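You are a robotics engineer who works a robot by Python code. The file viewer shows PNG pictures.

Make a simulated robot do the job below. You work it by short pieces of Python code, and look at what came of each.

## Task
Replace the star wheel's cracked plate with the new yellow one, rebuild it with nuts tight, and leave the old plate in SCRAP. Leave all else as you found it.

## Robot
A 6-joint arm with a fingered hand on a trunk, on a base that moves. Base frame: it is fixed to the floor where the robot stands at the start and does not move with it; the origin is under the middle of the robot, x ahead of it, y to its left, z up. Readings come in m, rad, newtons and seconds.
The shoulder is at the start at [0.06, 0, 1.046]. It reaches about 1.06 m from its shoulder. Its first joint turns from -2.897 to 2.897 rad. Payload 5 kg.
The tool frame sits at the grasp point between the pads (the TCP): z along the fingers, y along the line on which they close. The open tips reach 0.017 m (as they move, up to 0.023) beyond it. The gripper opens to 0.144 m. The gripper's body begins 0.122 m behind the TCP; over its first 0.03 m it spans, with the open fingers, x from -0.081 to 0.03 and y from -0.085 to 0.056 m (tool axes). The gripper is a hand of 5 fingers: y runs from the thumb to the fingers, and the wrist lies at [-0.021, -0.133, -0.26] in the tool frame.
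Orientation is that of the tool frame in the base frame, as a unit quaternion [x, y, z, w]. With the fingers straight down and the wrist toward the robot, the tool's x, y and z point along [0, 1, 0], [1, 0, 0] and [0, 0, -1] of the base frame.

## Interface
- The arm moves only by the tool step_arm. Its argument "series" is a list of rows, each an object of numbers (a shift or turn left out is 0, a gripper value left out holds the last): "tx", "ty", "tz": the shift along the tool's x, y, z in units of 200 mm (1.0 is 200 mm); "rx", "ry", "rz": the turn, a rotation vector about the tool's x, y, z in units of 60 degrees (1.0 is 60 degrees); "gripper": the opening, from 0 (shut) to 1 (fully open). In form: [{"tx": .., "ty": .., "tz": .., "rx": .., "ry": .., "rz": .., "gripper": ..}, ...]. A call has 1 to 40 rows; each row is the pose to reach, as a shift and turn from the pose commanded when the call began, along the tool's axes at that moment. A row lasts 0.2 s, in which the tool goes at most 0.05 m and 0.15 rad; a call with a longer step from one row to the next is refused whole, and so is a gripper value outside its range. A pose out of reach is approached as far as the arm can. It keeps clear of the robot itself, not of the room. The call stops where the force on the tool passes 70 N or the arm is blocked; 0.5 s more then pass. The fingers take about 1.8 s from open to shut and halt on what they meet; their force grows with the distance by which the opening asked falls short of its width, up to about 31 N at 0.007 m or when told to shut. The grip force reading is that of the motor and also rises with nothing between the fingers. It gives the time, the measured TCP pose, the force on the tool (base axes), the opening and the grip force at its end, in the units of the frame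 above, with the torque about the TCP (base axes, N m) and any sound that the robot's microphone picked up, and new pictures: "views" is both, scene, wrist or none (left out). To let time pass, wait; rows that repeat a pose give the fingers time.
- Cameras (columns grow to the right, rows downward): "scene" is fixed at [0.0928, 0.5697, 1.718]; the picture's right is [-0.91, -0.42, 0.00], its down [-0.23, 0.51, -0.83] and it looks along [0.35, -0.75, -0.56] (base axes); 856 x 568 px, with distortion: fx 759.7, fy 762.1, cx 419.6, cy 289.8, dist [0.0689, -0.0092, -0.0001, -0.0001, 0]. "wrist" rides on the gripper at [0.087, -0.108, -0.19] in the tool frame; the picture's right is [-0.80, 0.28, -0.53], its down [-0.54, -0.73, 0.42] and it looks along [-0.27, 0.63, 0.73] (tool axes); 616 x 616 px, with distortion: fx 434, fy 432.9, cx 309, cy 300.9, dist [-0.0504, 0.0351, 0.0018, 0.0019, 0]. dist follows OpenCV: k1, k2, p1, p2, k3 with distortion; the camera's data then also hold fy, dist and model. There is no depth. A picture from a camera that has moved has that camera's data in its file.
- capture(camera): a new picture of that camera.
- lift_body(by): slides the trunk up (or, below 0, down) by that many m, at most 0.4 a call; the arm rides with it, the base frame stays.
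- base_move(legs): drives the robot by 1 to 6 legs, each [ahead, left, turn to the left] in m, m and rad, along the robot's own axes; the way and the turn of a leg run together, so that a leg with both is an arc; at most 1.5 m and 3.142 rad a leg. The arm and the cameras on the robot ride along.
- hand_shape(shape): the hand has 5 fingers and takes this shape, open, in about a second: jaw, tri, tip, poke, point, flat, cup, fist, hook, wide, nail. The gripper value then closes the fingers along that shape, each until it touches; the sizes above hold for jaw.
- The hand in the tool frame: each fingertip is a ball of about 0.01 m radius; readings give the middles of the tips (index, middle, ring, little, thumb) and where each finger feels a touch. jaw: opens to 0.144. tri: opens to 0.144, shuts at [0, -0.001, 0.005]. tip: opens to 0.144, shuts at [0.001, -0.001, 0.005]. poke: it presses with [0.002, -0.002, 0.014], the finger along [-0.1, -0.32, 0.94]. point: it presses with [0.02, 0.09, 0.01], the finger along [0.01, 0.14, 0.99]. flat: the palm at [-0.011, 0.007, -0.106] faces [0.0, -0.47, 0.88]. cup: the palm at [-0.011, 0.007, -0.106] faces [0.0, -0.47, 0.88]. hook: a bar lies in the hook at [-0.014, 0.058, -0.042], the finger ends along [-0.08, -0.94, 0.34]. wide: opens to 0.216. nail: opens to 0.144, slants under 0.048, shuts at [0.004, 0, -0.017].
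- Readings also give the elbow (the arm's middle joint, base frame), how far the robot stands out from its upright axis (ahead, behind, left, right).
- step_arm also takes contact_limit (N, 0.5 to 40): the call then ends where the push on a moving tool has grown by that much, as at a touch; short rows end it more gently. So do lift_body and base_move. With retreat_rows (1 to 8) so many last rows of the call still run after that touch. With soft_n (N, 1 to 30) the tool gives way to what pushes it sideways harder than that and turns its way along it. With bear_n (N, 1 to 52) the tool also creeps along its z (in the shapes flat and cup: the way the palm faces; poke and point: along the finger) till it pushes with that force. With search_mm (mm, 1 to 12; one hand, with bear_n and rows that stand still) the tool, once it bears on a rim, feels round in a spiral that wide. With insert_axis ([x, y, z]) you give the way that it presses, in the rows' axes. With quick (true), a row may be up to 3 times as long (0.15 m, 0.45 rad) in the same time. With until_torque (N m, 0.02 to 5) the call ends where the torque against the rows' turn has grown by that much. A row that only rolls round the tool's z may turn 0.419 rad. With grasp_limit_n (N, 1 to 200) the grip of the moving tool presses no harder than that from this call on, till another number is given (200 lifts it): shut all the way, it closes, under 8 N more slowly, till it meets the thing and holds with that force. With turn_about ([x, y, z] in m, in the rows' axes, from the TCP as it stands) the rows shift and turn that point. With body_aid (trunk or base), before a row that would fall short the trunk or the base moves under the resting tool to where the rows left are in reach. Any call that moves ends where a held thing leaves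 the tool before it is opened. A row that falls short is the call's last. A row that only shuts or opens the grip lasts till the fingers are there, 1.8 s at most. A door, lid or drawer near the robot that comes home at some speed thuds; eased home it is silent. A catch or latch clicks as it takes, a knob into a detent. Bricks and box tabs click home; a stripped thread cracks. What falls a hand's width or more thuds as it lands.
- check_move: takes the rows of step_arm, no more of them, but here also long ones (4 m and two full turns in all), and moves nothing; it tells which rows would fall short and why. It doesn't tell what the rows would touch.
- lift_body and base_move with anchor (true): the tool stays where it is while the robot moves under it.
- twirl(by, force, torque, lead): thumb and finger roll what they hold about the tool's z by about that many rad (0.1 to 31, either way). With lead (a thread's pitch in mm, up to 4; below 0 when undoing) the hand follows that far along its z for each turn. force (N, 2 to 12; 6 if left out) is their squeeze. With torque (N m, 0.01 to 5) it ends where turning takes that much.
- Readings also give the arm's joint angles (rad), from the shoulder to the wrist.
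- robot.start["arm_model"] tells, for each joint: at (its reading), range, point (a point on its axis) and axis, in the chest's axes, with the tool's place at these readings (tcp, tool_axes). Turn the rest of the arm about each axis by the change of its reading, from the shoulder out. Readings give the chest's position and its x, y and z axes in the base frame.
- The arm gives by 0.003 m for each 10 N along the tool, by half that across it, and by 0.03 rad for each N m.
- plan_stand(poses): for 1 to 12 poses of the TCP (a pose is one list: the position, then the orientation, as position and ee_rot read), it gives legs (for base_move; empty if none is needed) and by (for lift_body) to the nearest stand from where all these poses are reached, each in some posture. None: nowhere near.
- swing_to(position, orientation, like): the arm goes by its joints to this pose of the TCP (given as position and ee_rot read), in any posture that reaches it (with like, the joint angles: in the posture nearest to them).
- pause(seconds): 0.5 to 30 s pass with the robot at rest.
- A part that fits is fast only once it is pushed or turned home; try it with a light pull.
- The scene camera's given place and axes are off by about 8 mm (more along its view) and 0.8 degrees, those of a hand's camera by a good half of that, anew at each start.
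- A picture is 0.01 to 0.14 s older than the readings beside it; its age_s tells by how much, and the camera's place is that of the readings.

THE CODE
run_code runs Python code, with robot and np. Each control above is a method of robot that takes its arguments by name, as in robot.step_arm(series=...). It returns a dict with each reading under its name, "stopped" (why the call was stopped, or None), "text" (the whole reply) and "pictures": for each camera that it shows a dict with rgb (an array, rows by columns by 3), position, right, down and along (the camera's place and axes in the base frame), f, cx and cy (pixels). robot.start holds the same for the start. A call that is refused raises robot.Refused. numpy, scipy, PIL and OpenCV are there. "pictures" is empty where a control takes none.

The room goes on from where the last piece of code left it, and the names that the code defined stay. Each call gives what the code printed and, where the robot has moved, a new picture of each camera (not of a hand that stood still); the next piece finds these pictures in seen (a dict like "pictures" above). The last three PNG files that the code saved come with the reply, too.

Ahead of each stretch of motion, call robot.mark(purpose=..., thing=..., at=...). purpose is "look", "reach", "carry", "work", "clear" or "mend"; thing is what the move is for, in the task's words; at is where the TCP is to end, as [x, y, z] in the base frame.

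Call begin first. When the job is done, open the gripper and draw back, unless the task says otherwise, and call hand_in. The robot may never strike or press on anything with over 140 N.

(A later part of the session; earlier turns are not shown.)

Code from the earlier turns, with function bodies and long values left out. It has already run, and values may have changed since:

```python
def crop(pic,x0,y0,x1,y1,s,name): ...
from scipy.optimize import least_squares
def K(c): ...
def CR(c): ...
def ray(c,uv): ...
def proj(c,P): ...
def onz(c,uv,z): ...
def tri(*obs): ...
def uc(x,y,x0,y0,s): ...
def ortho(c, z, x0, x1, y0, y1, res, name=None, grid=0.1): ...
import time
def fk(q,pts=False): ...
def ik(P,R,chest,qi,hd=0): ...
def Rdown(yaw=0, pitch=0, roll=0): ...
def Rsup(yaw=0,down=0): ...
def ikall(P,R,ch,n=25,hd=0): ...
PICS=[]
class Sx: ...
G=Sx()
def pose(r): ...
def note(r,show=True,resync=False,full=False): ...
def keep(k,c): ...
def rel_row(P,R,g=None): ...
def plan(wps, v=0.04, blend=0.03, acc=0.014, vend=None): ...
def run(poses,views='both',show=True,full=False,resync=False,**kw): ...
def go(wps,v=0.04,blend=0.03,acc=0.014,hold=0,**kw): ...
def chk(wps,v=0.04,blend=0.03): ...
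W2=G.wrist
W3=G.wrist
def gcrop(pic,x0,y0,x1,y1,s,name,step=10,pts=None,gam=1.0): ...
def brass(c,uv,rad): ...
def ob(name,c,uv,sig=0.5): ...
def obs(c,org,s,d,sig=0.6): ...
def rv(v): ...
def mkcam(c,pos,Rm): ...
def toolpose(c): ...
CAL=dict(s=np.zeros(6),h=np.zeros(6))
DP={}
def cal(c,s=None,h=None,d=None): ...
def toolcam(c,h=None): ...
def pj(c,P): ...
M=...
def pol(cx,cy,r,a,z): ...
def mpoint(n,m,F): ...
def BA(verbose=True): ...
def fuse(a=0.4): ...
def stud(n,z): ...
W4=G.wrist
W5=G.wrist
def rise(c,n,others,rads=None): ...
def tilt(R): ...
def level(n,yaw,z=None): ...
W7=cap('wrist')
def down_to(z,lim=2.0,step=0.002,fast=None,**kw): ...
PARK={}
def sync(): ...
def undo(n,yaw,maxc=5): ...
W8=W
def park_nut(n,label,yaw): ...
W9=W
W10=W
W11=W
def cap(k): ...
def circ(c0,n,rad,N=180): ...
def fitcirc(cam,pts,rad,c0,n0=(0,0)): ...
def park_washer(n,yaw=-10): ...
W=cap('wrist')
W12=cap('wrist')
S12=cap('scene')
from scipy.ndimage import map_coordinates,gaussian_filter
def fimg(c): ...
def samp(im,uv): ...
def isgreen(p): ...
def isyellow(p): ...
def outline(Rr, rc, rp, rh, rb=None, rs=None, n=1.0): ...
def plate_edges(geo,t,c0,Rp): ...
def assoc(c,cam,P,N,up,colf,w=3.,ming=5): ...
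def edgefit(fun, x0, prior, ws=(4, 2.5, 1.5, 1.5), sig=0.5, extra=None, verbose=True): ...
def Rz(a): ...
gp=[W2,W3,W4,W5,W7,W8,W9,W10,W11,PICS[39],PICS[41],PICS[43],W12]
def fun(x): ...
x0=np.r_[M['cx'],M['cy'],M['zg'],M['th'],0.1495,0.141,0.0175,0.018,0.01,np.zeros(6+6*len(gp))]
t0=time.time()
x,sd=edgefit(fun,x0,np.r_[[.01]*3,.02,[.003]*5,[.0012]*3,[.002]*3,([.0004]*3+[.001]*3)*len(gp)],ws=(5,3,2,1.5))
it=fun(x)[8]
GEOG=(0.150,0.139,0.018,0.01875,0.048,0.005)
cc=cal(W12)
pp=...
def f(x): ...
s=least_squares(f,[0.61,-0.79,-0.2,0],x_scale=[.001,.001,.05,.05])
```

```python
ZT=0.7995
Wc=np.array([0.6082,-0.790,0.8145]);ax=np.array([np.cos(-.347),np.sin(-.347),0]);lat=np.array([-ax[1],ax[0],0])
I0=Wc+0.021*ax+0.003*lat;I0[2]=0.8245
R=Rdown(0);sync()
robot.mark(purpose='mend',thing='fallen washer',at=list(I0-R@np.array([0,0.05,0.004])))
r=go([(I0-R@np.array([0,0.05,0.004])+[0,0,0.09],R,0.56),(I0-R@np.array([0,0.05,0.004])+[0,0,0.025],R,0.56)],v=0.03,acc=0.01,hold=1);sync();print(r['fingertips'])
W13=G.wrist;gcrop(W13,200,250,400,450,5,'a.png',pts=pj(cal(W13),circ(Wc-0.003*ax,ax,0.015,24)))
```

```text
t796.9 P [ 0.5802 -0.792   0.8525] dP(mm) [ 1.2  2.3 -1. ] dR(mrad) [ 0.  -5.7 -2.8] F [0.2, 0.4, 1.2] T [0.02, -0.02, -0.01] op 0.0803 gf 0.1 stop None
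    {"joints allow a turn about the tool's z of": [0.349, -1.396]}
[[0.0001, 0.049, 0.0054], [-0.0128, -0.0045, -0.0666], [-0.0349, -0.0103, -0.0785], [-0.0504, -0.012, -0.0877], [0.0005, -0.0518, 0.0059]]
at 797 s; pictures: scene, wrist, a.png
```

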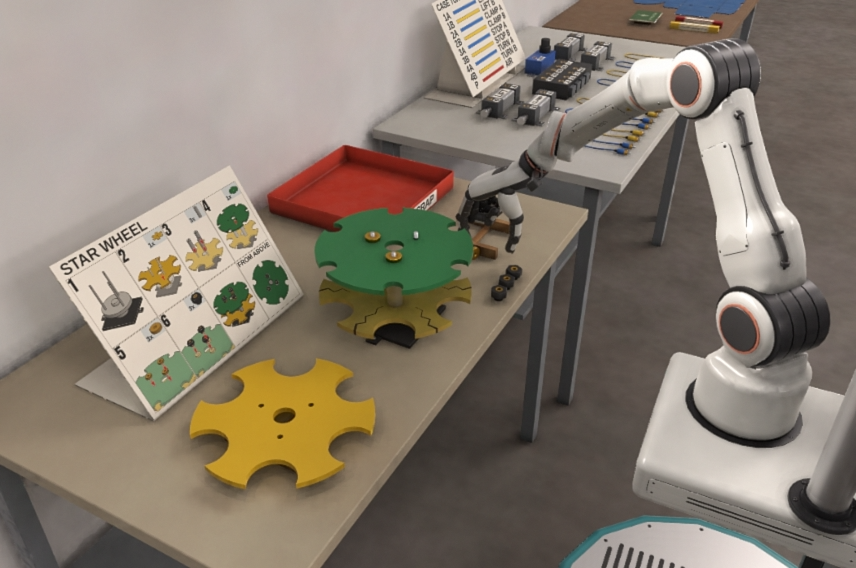

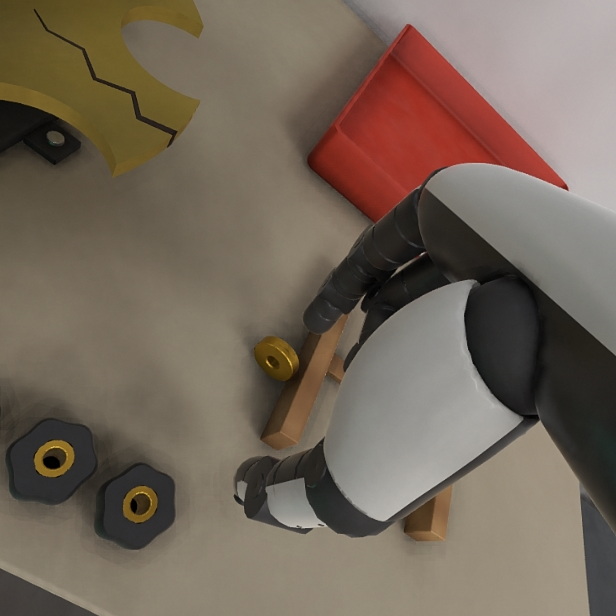

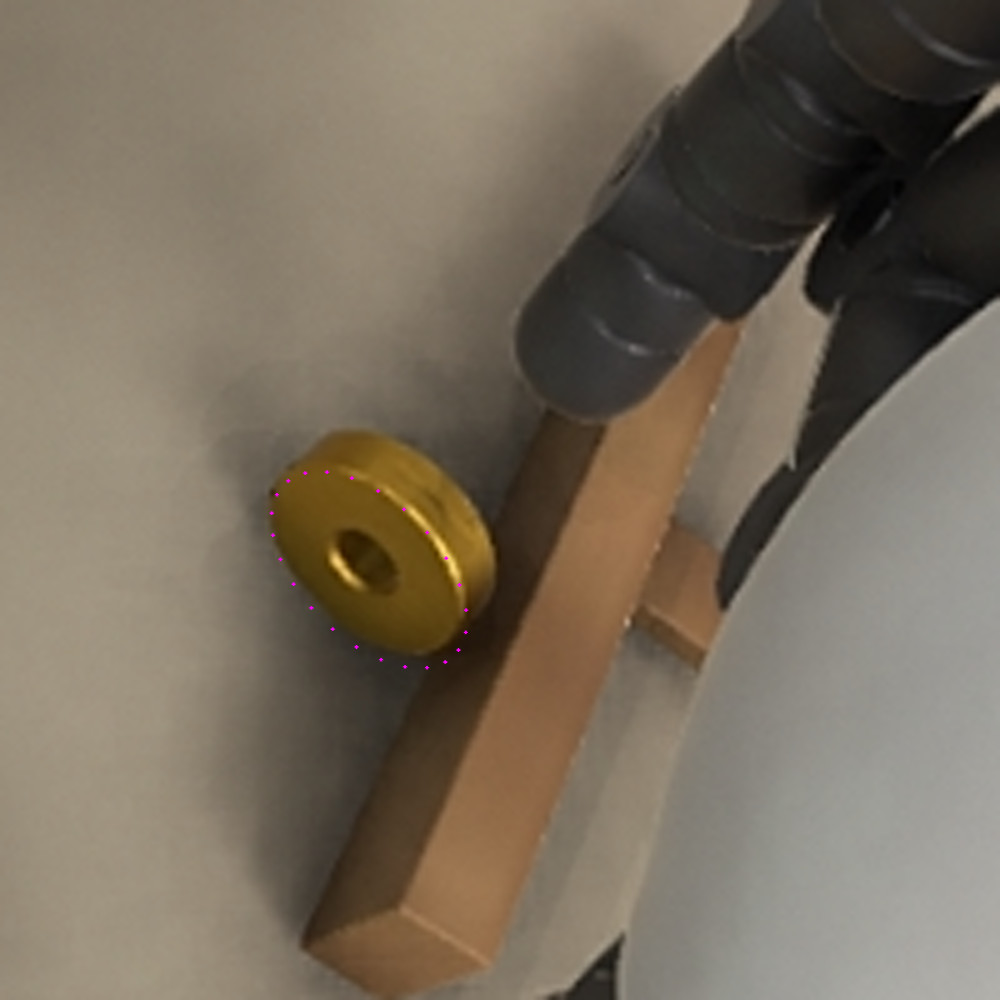

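```python
tipo=np.array([0.0001,0.049,0.0055])
P1=I0-R@tipo;d=np.array([-np.cos(-.27),-np.sin(-.27),0])
ps=[(P1+[0,0,0.014],R),(P1+[0,0,0.005],R),(P1,R)]+[(P1+d*s,R) for s in (0.004,0.008,0.012,0.016,0.020,0.022)]+[(P1+d*0.022+[0,0,z],R) for z in (0.006,0.018,0.03)]
r=run(ps,contact_limit=5);sync()
W14=cap('wrist');gcrop(W14,170,280,370,480,5,'a.png')
```

```text
t800.8 P [ 0.5583 -0.788   0.8603] dP(mm) [-0.5  0.6  0.3] dR(mrad) [-4.2  4.2  5.7] F [-1.0, -0.2, -0.5] T [0.03, 0.02, -0.04] op 0.0804 gf 0.0 stop None
    {"joints allow a turn about the tool's z of": [0.349, -1.396]}
at 801 s; pictures: scene, wrist, a.png
```

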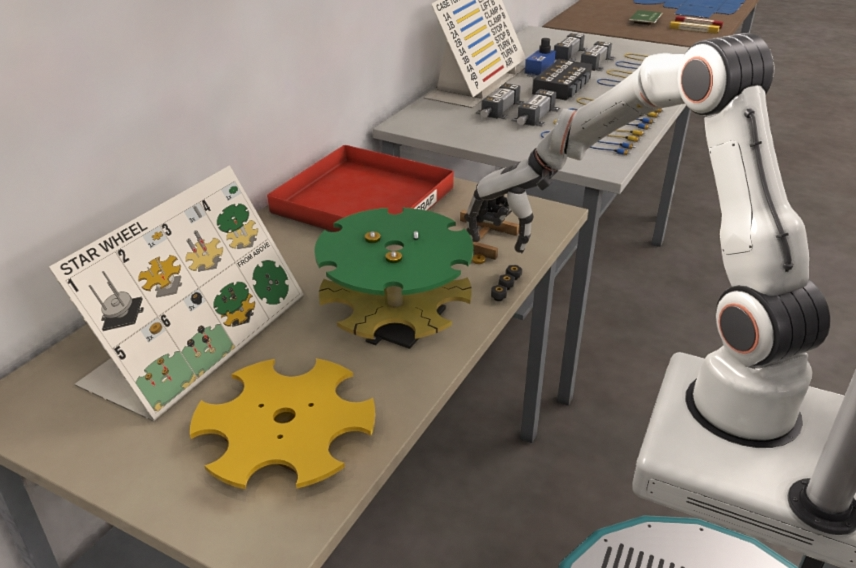

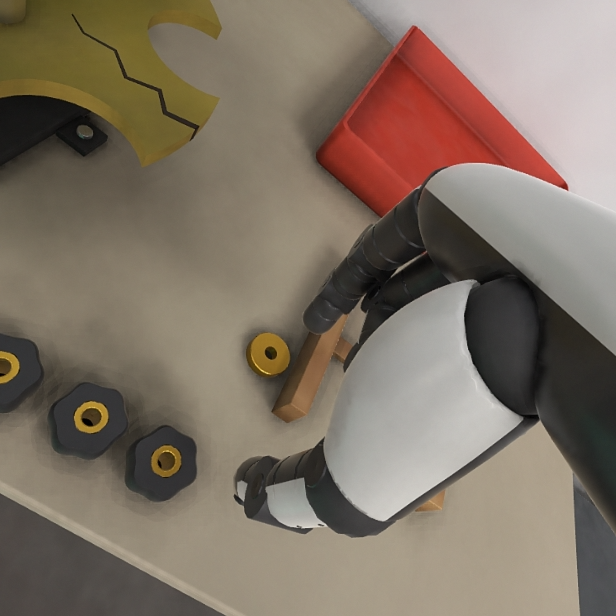

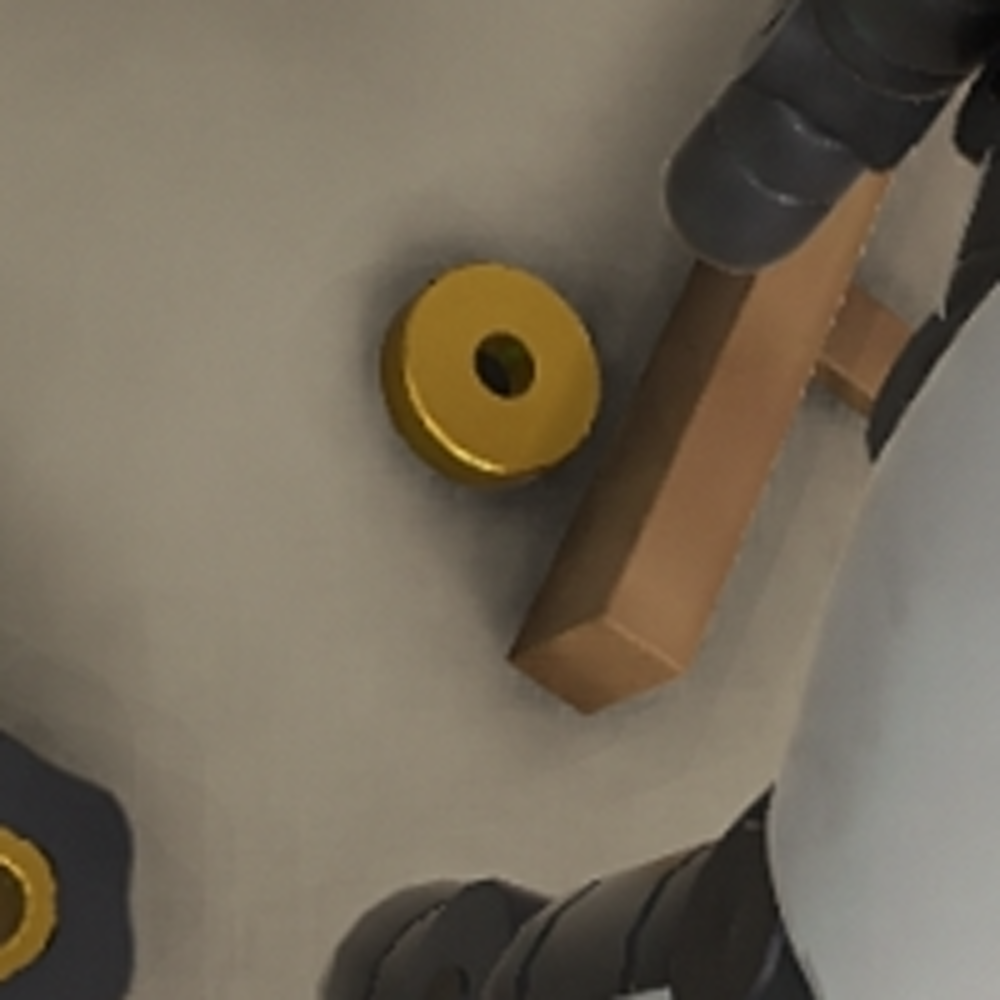

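```python
WASH=onz(cal(W14),uc(503,367,170,280,5),ZT+0.006);print(WASH)
C=np.array([M['cx'],M['cy'],M['zg']]);yawG=np.degrees(M['th'])-30;RGp=Rdown(yawG)
PG=C+[0,0,-0.005]-RGp@np.array([0.0,-0.083,0.0005]);print(PG)
robot.mark(purpose='reach',thing='green plate',at=list(PG))
P0=G.P.copy()
r=go([((P0[0],P0[1],1.03),G.R,0.8),(PG+[0,0,0.06],RGp,1.0)],v=0.045,blend=0.05,views=None);fuse(.7)
r=note(robot.hand_shape(shape='jaw'));G.g=1.0;print(r['fingertips'])
r=go([(PG+[0,0,0.028],RGp)],v=0.02);sync()
W=G.wrist;gcrop(W,130,380,430,616,4,'a.png',pts=pj(toolcam(W),W['tips']));gcrop(G.scene,330,130,470,270,7,'b.png')
print(G.R.T@(C-G.P))
```

```text
[ 0.5988 -0.7858  0.8055]
[ 0.7381 -0.5637  0.9653]
t804.6 P [ 0.737  -0.5654  1.0262] dP(mm) [-1.1 -1.7  0.9] dR(mrad) [ 1.9 -3.5 -1.9] F [0.1, 0.8, 0.6] T [-0.01, -0.02, -0.02] op 0.1392 gf 0.1 stop None
    {"joints allow a turn about the tool's z of": [1.047, -1.745]}
t805.5 P [ 0.7373 -0.5653  1.0262] dP(mm) [-0.  -0.4  0.3] dR(mrad) [-0.4  0.7  1.2] F [0.3, -1.1, 0.4] T [0.01, -0.01, 0.04] op 0.1369 gf 0.1 stop None
[[0.0087, 0.0822, 0.0047], [-0.0161, 0.0797, 0.0061], [-0.04, 0.0724, 0.0018], [-0.0623, 0.0662, -0.0204], [0.0003, -0.082, 0.0037]]
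t806.8 P [ 0.74   -0.5643  0.9927] dP(mm) [ 1.9 -0.6 -0.6] dR(mrad) [-0.1  4.5 -1.9] F [0.0, 0.0, -0.7] T [0.02, 0.03, 0.04] op 0.1374 gf 0.1 stop None
    {"joints allow a turn about the tool's z of": [1.222, -1.745]}
[-0.0005 -0.0845  0.0238]
at 807 s; pictures: scene, wrist, a.png, b.png
```

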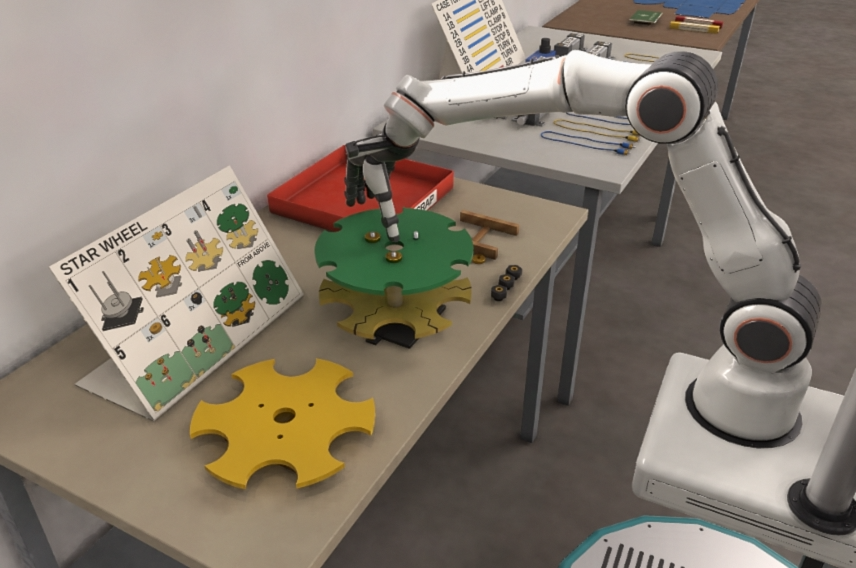

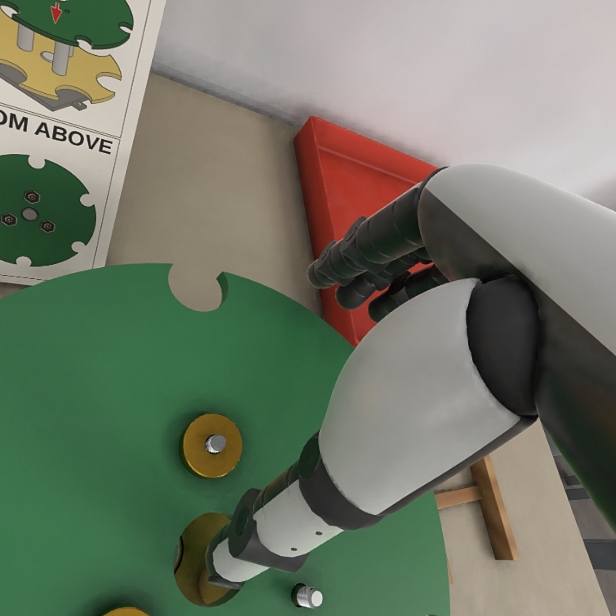

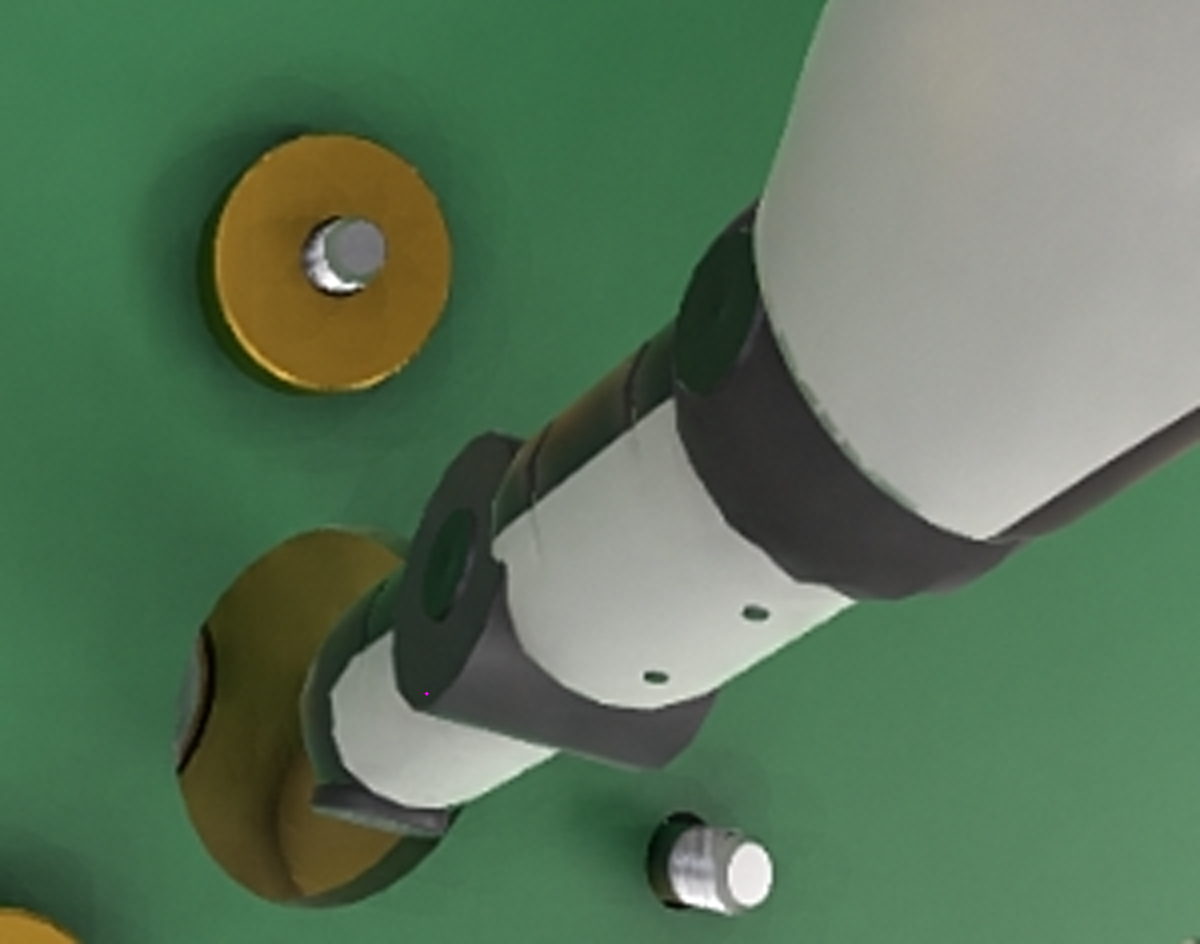

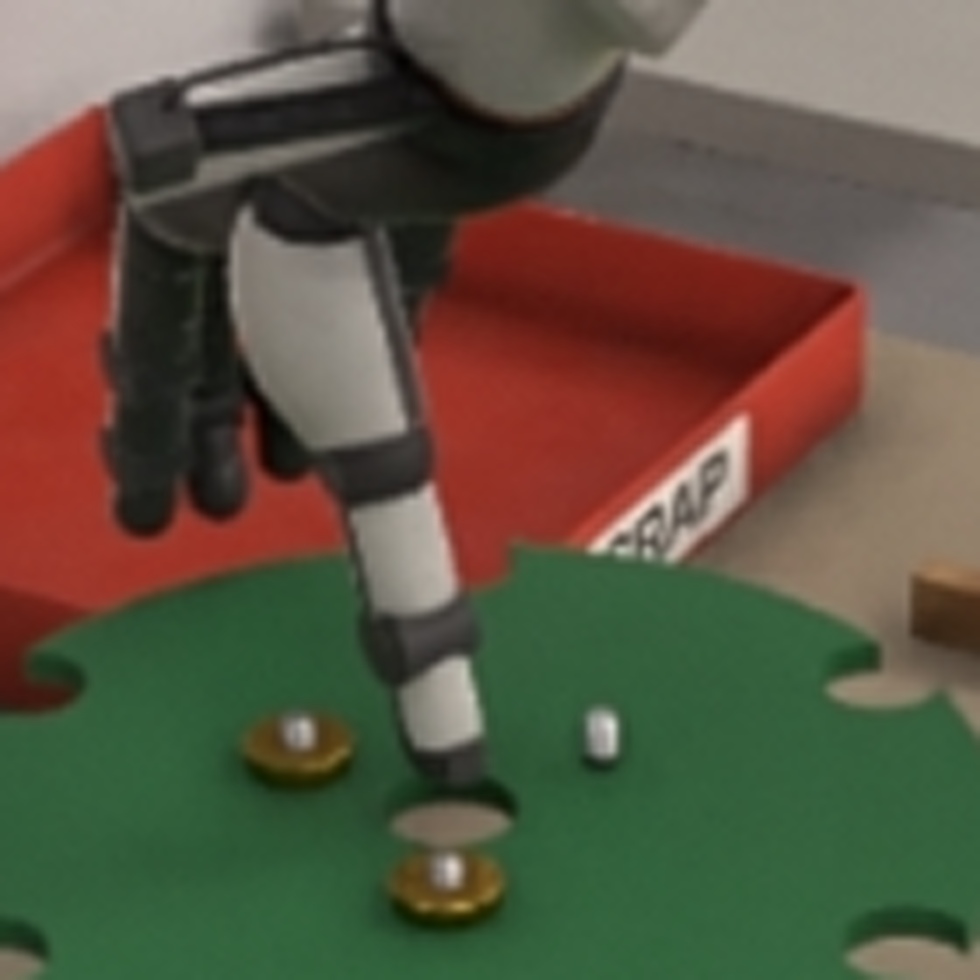

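```python
tp=np.array(r['fingertips']);print(tp)
for t in tp:
    w=PG+RGp@t;print(np.round(np.hypot(*(w-C)[:2]),4),np.round(np.degrees(np.arctan2(*(w-C)[1::-1])),1),np.round(w[2],4))
gcrop(W,280,160,480,360,5,'a.png',pts=pj(toolcam(W),W['tips']))
```

```text
[[ 0.0091  0.0819  0.0047]
 [-0.0158  0.0818  0.0063]
 [-0.0388  0.0829  0.0001]
 [-0.0616  0.0763 -0.0244]
 [-0.0009 -0.0825  0.0031]]
0.1652 -30.8 0.9606
0.1656 -39.4 0.959
0.1704 -47.1 0.9652
0.1708 -55.1 0.9897
0.001 -94.9 0.9622
at 807 s; pictures: a.png
```

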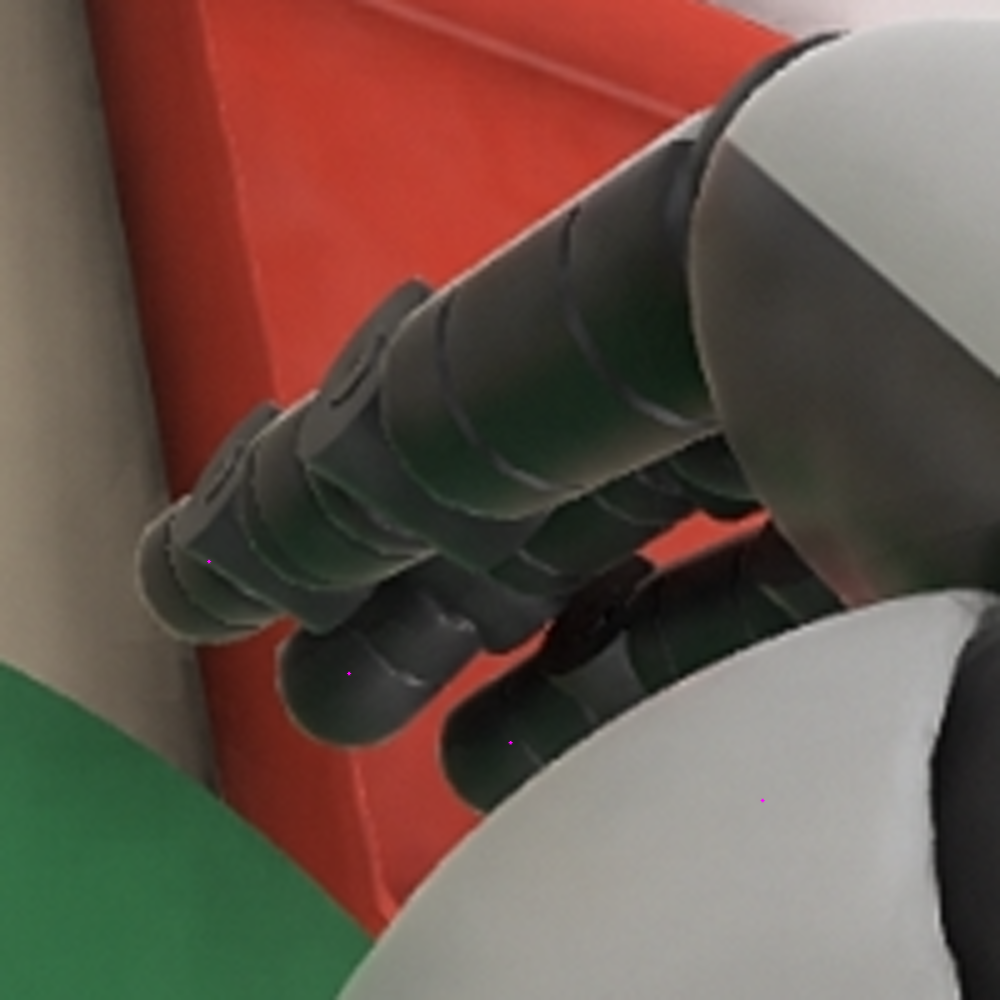

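```python
PG[2]=0.9663
r=go([(PG,RGp)],v=0.012,acc=0.008,contact_limit=4);sync();Wg0=G.wrist
if not r['stopped']:
    r=run([(G.P,G.R,0.0)],grasp_limit_n=200,full=True);sync()
Wg1=G.wrist;gcrop(Wg1,130,380,430,616,4,'a.png');gcrop(G.scene,330,150,470,270,7,'b.png')
```

```text
t810.6 P [ 0.7382 -0.5639  0.966 ] dP(mm) [ 0.1 -0.2 -0.3] dR(mrad) [-0.9  1.8 -1.9] F [0.5, 0.1, -0.3] T [0.0, -0.01, 0.02] op 0.1374 gf 0.1 stop None
    {"joints allow a turn about the tool's z of": [1.222, -1.745]}
clock: 811.8
position: [0.7382, -0.5639, 0.9659]
ee_rot: [0.883, 0.469, -0.001, 0.0]
ft_force: [1.2, 0.0, -0.6]
mean force: [-0.1, 0.15, -0.17]
wrist_torque: [-0.02, -0.04, 0.04]
opening: 0.123
grip_force: 1.1
shape: jaw
fingertips: [[0.0093, 0.0744, 0.0053], [-0.0163, 0.0711, 0.0048], [-0.0387, 0.0706, 0.0006], [-0.0605, 0.0662, -0.0198], [0.0, -0.0746, 0.0036]]
touch: [[0.0058, 0.0653, -0.0007], [-0.0121, 0.0633, 0.0049], [-0.0369, 0.0622, 0.0008], -, [0.003, -0.064, -0.0021]]
joint angles: [0.082, 0.49, 0.0, 1.452, -0.691, 0.787, 0.606]
elbow: [0.2196, -0.47, 1.3403]
joints allow a turn about the tool's z of: [1.222, -1.745]
trunk travel left (down, up): [-0.455, 0.135]
robot x, y, heading: [-0.0391, -0.4558, -0.006]
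stands out: [0.866, 0.319, 0.319, 0.319]
chest position: [-0.0397, -0.4547, 1.0451]
chest axes: [[1.0, -0.0047, -0.0015], [0.0047, 1.0, -0.0002], [0.0015, 0.0002, 1.0]]
at 812 s; pictures: scene, wrist, a.png, b.png
```

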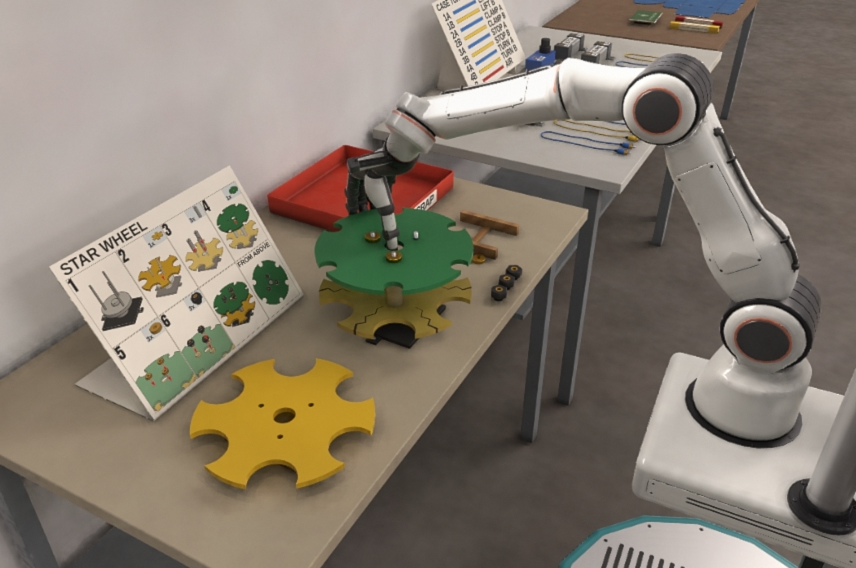

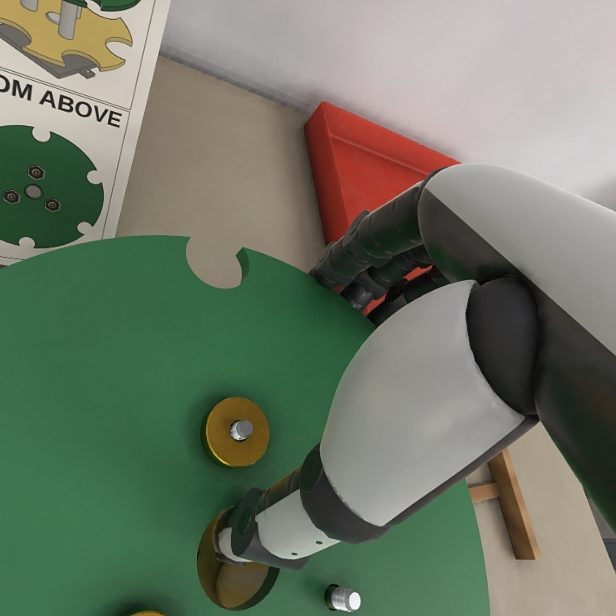

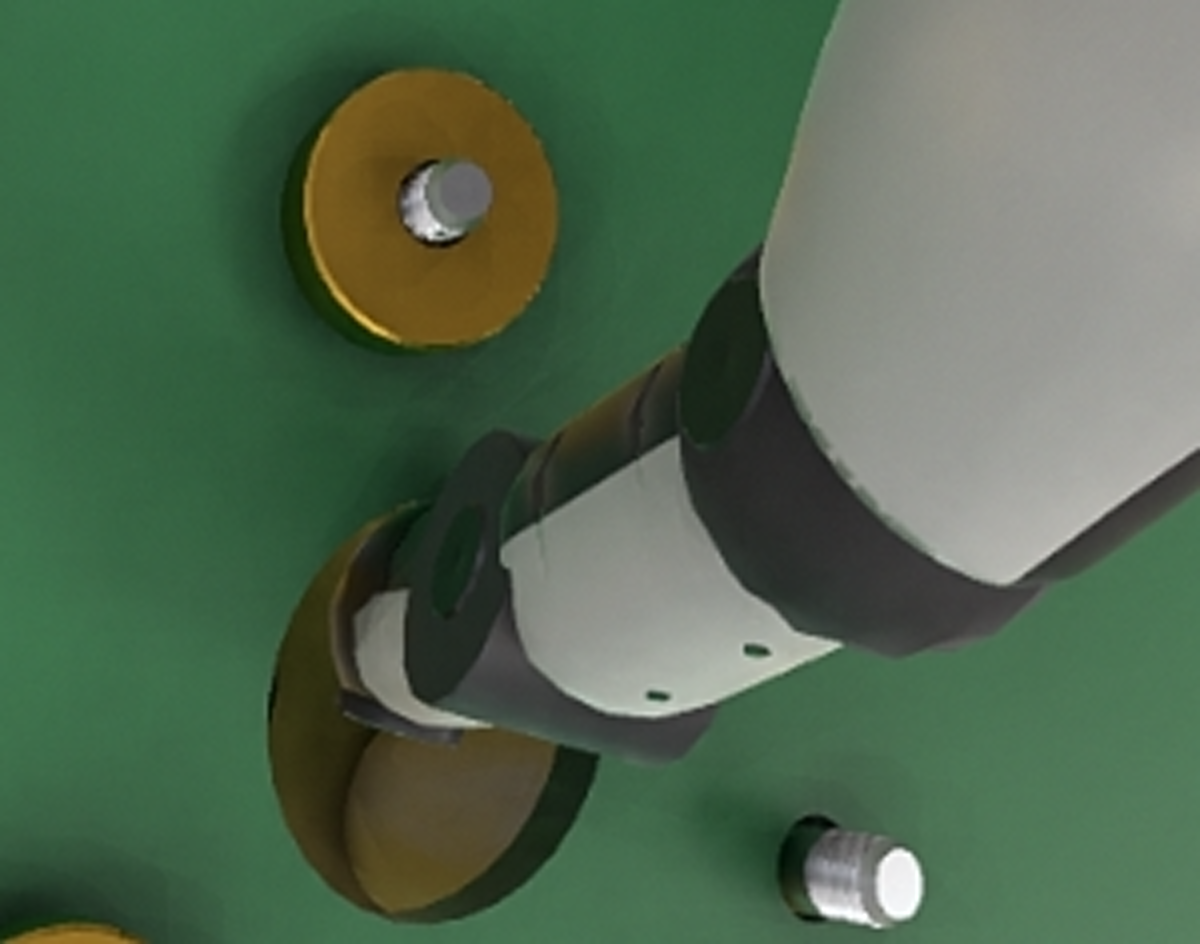

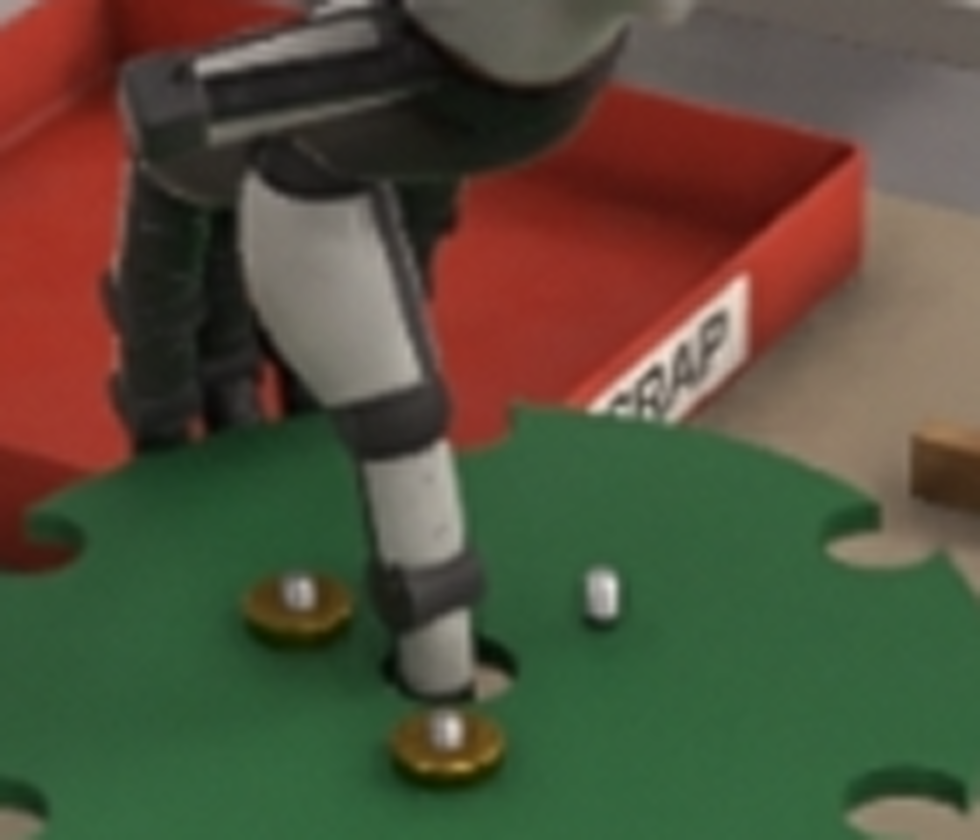

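```python
r=note(robot.pause(seconds=0.8),full=True)
Wg1=cap('wrist');gcrop(Wg1,130,380,430,616,4,'a.png')
```

```text
clock: 812.6
position: [0.7387, -0.5623, 0.9665]
ee_rot: [0.883, 0.47, -0.001, -0.002]
ft_force: [-0.4, 0.5, 0.4]
mean force: [-0.6, -0.01, 0.18]
wrist_torque: [0.06, 0.0, 0.06]
opening: 0.121
grip_force: 31.1
shape: jaw
fingertips: [[0.0087, 0.0725, 0.0056], [-0.0159, 0.0699, 0.0046], [-0.0387, 0.0706, 0.0006], [-0.0602, 0.0626, -0.0185], [0.0002, -0.0706, 0.0042]]
touch: [[0.0062, 0.0662, 0.002], [-0.0134, 0.063, 0.0049], [-0.0378, 0.0629, -0.0003], -, [0.0007, -0.0633, 0.0006]]
joint angles: [0.082, 0.489, 0.0, 1.454, -0.686, 0.787, 0.6]
elbow: [0.2196, -0.47, 1.3403]
trunk travel left (down, up): [-0.455, 0.135]
robot x, y, heading: [-0.0391, -0.4558, -0.006]
stands out: [0.865, 0.319, 0.319, 0.319]
chest position: [-0.0398, -0.4547, 1.0451]
chest axes: [[1.0, -0.0047, -0.0014], [0.0047, 1.0, -0.0002], [0.0014, 0.0002, 1.0]]
at 813 s; pictures: scene, wrist, a.png
```

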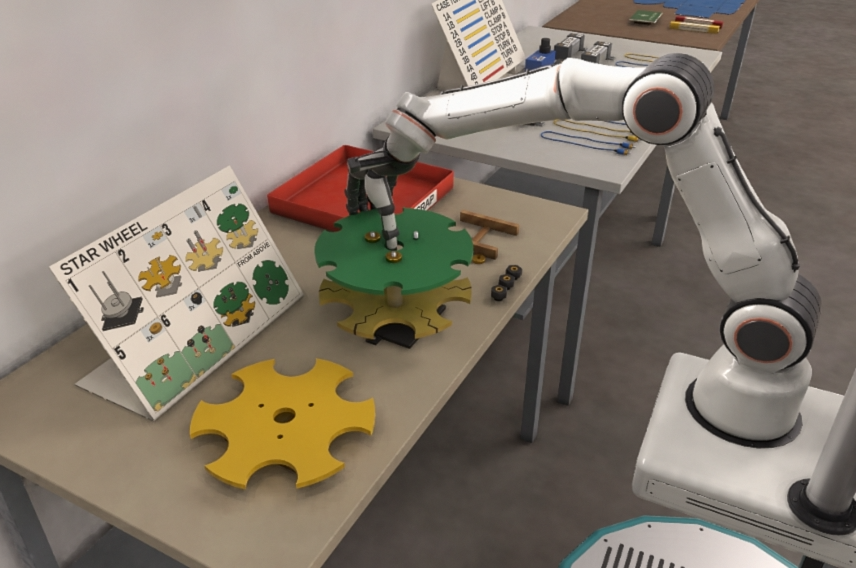

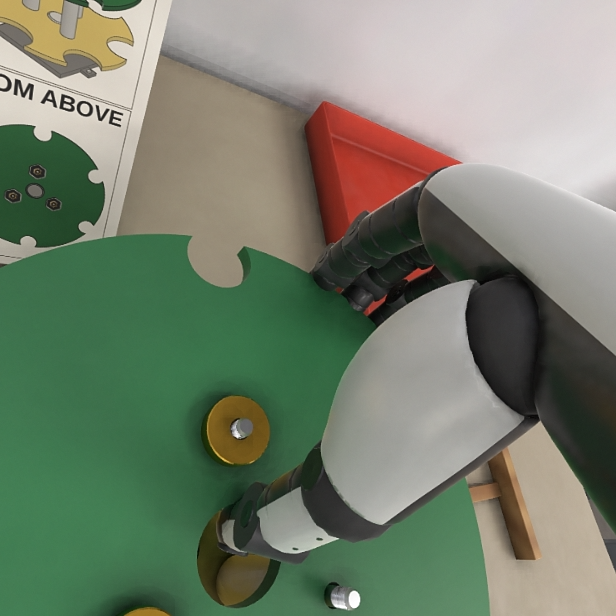

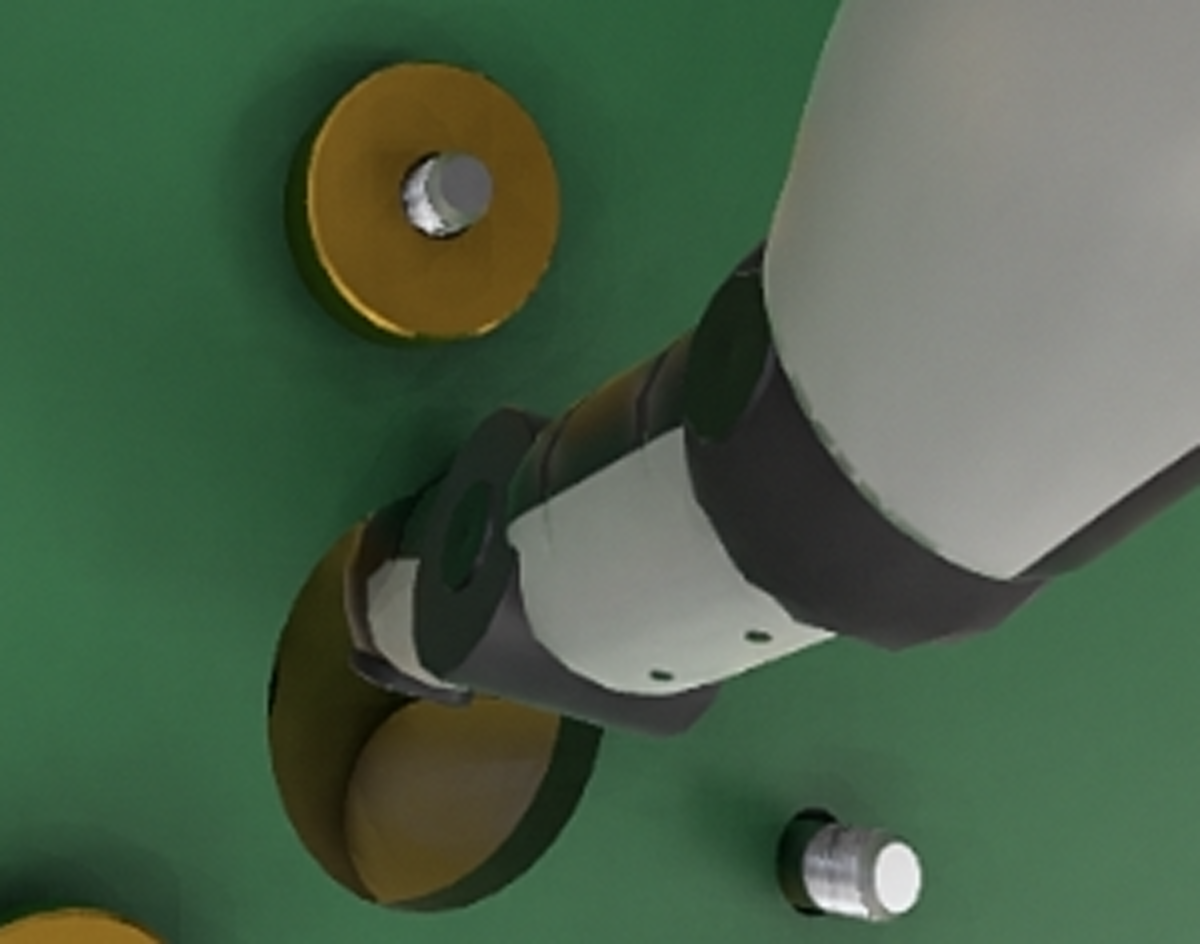

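```python
def inhand(c,geo,colf,c0,R0,t=0.010,ws=(6,4,2.5,1.5),pr=(.004,.03),verbose=True):
    cam=toolcam(c)
    def fun(x): return [(c,cam,*plate_edges(geo,t,c0+x[:3],rv(x[3:])@R0),colf)]
    x,sd=edgefit(fun,np.zeros(6),[pr[0]]*3+[pr[1]]*3,ws=ws,verbose=verbose)
    c1,R1=c0+x[:3],rv(x[3:])@R0
    if verbose: print('in hand centre',np.round(c1*1e3,2),'normal',R1[:,2],'yaw',np.round(np.degrees(np.arctan2(R1[0,0],R1[1,0])),2),'sd',np.round(sd*1e3,2))
    return c1,R1
def showfit(c,geo,c1,R1,name,t=0.01,s=2):
    P,_,_=plate_edges(geo,t,c1,R1);cam=toolcam(c);P=P[:len(P)//2];P=P[(P-cam['position'])@cam['along']>0.05];gcrop(c,0,0,616,616,s,name,pts=pj(cam,P))
sync();Pg1,Rg1=G.P.copy(),G.R.copy()
hg0=inhand(Wg0,GEOG[:4],isgreen,G.R.T@(C-G.P),G.R.T@Rz(M['th']))
hg1=inhand(Wg1,GEOG[:4],isgreen,*hg0)
robot.mark(purpose='carry',thing='green plate',at=[0.67,-0.95,0.826])
P0=G.P.copy()
r=run([(P0+[0,0,z],G.R) for z in (0.002,0.004,0.006,0.008,0.008,0.008,0.008)],full=True);sync()
Wg2=G.wrist;hg2=inhand(Wg2,GEOG[:4],isgreen,*hg1);showfit(Wg2,GEOG[:4],*hg2,'a.png');gcrop(G.scene,300,150,490,340,5,'b.png')
```

```text
n [87] rms 0.131
in hand centre [ -0.46 -83.19  -3.32] normal [-0.0006 -0.0021 -1.    ] yaw 30.14 sd [0.07 0.06 0.15 1.58 0.78 0.93]
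n [79] rms 0.126
in hand centre [ -0.06 -82.34  -3.35] normal [-0.0004 -0.0028 -1.    ] yaw 29.82 sd [0.09 0.06 0.17 1.89 0.81 1.01]
clock: 814.2
position: [0.7377, -0.5638, 0.973]
ee_rot: [0.883, 0.469, 0.003, 0.007]
ft_force: [-1.3, 1.5, -7.7]
mean force: [-1.2, 0.28, -7.35]
wrist_torque: [-0.37, -0.46, 0.04]
opening: 0.1205
grip_force: 31.3
shape: jaw
fingertips: [[0.0087, 0.0725, 0.0056], [-0.0159, 0.0699, 0.0046], [-0.0387, 0.07, 0.0002], [-0.0602, 0.0626, -0.0185], [0.001, -0.0714, 0.0043]]
touch: [[0.0063, 0.065, 0.0038], [-0.0128, 0.0624, 0.0046], [-0.0376, 0.0631, -0.0001], -, [0.0008, -0.0632, 0.0007]]
joint angles: [0.079, 0.476, 0.0, 1.463, -0.707, 0.778, 0.621]
elbow: [0.2148, -0.4714, 1.3423]
joints allow a turn about the tool's z of: [1.222, -1.745]
trunk travel left (down, up): [-0.455, 0.135]
robot x, y, heading: [-0.0391, -0.4558, -0.006]
stands out: [0.864, 0.319, 0.319, 0.319]
chest position: [-0.0395, -0.4546, 1.045]
chest axes: [[1.0, -0.0047, -0.0017], [0.0047, 1.0, -0.0002], [0.0018, 0.0002, 1.0]]
n [84] rms 0.141
in hand centre [  0.46 -82.59  -2.4 ] normal [ 0.0012 -0.0104 -0.9999] yaw 29.62 sd [0.08 0.06 0.16 1.76 0.81 0.96]
at 814 s; pictures: scene, wrist, a.png, b.png
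```

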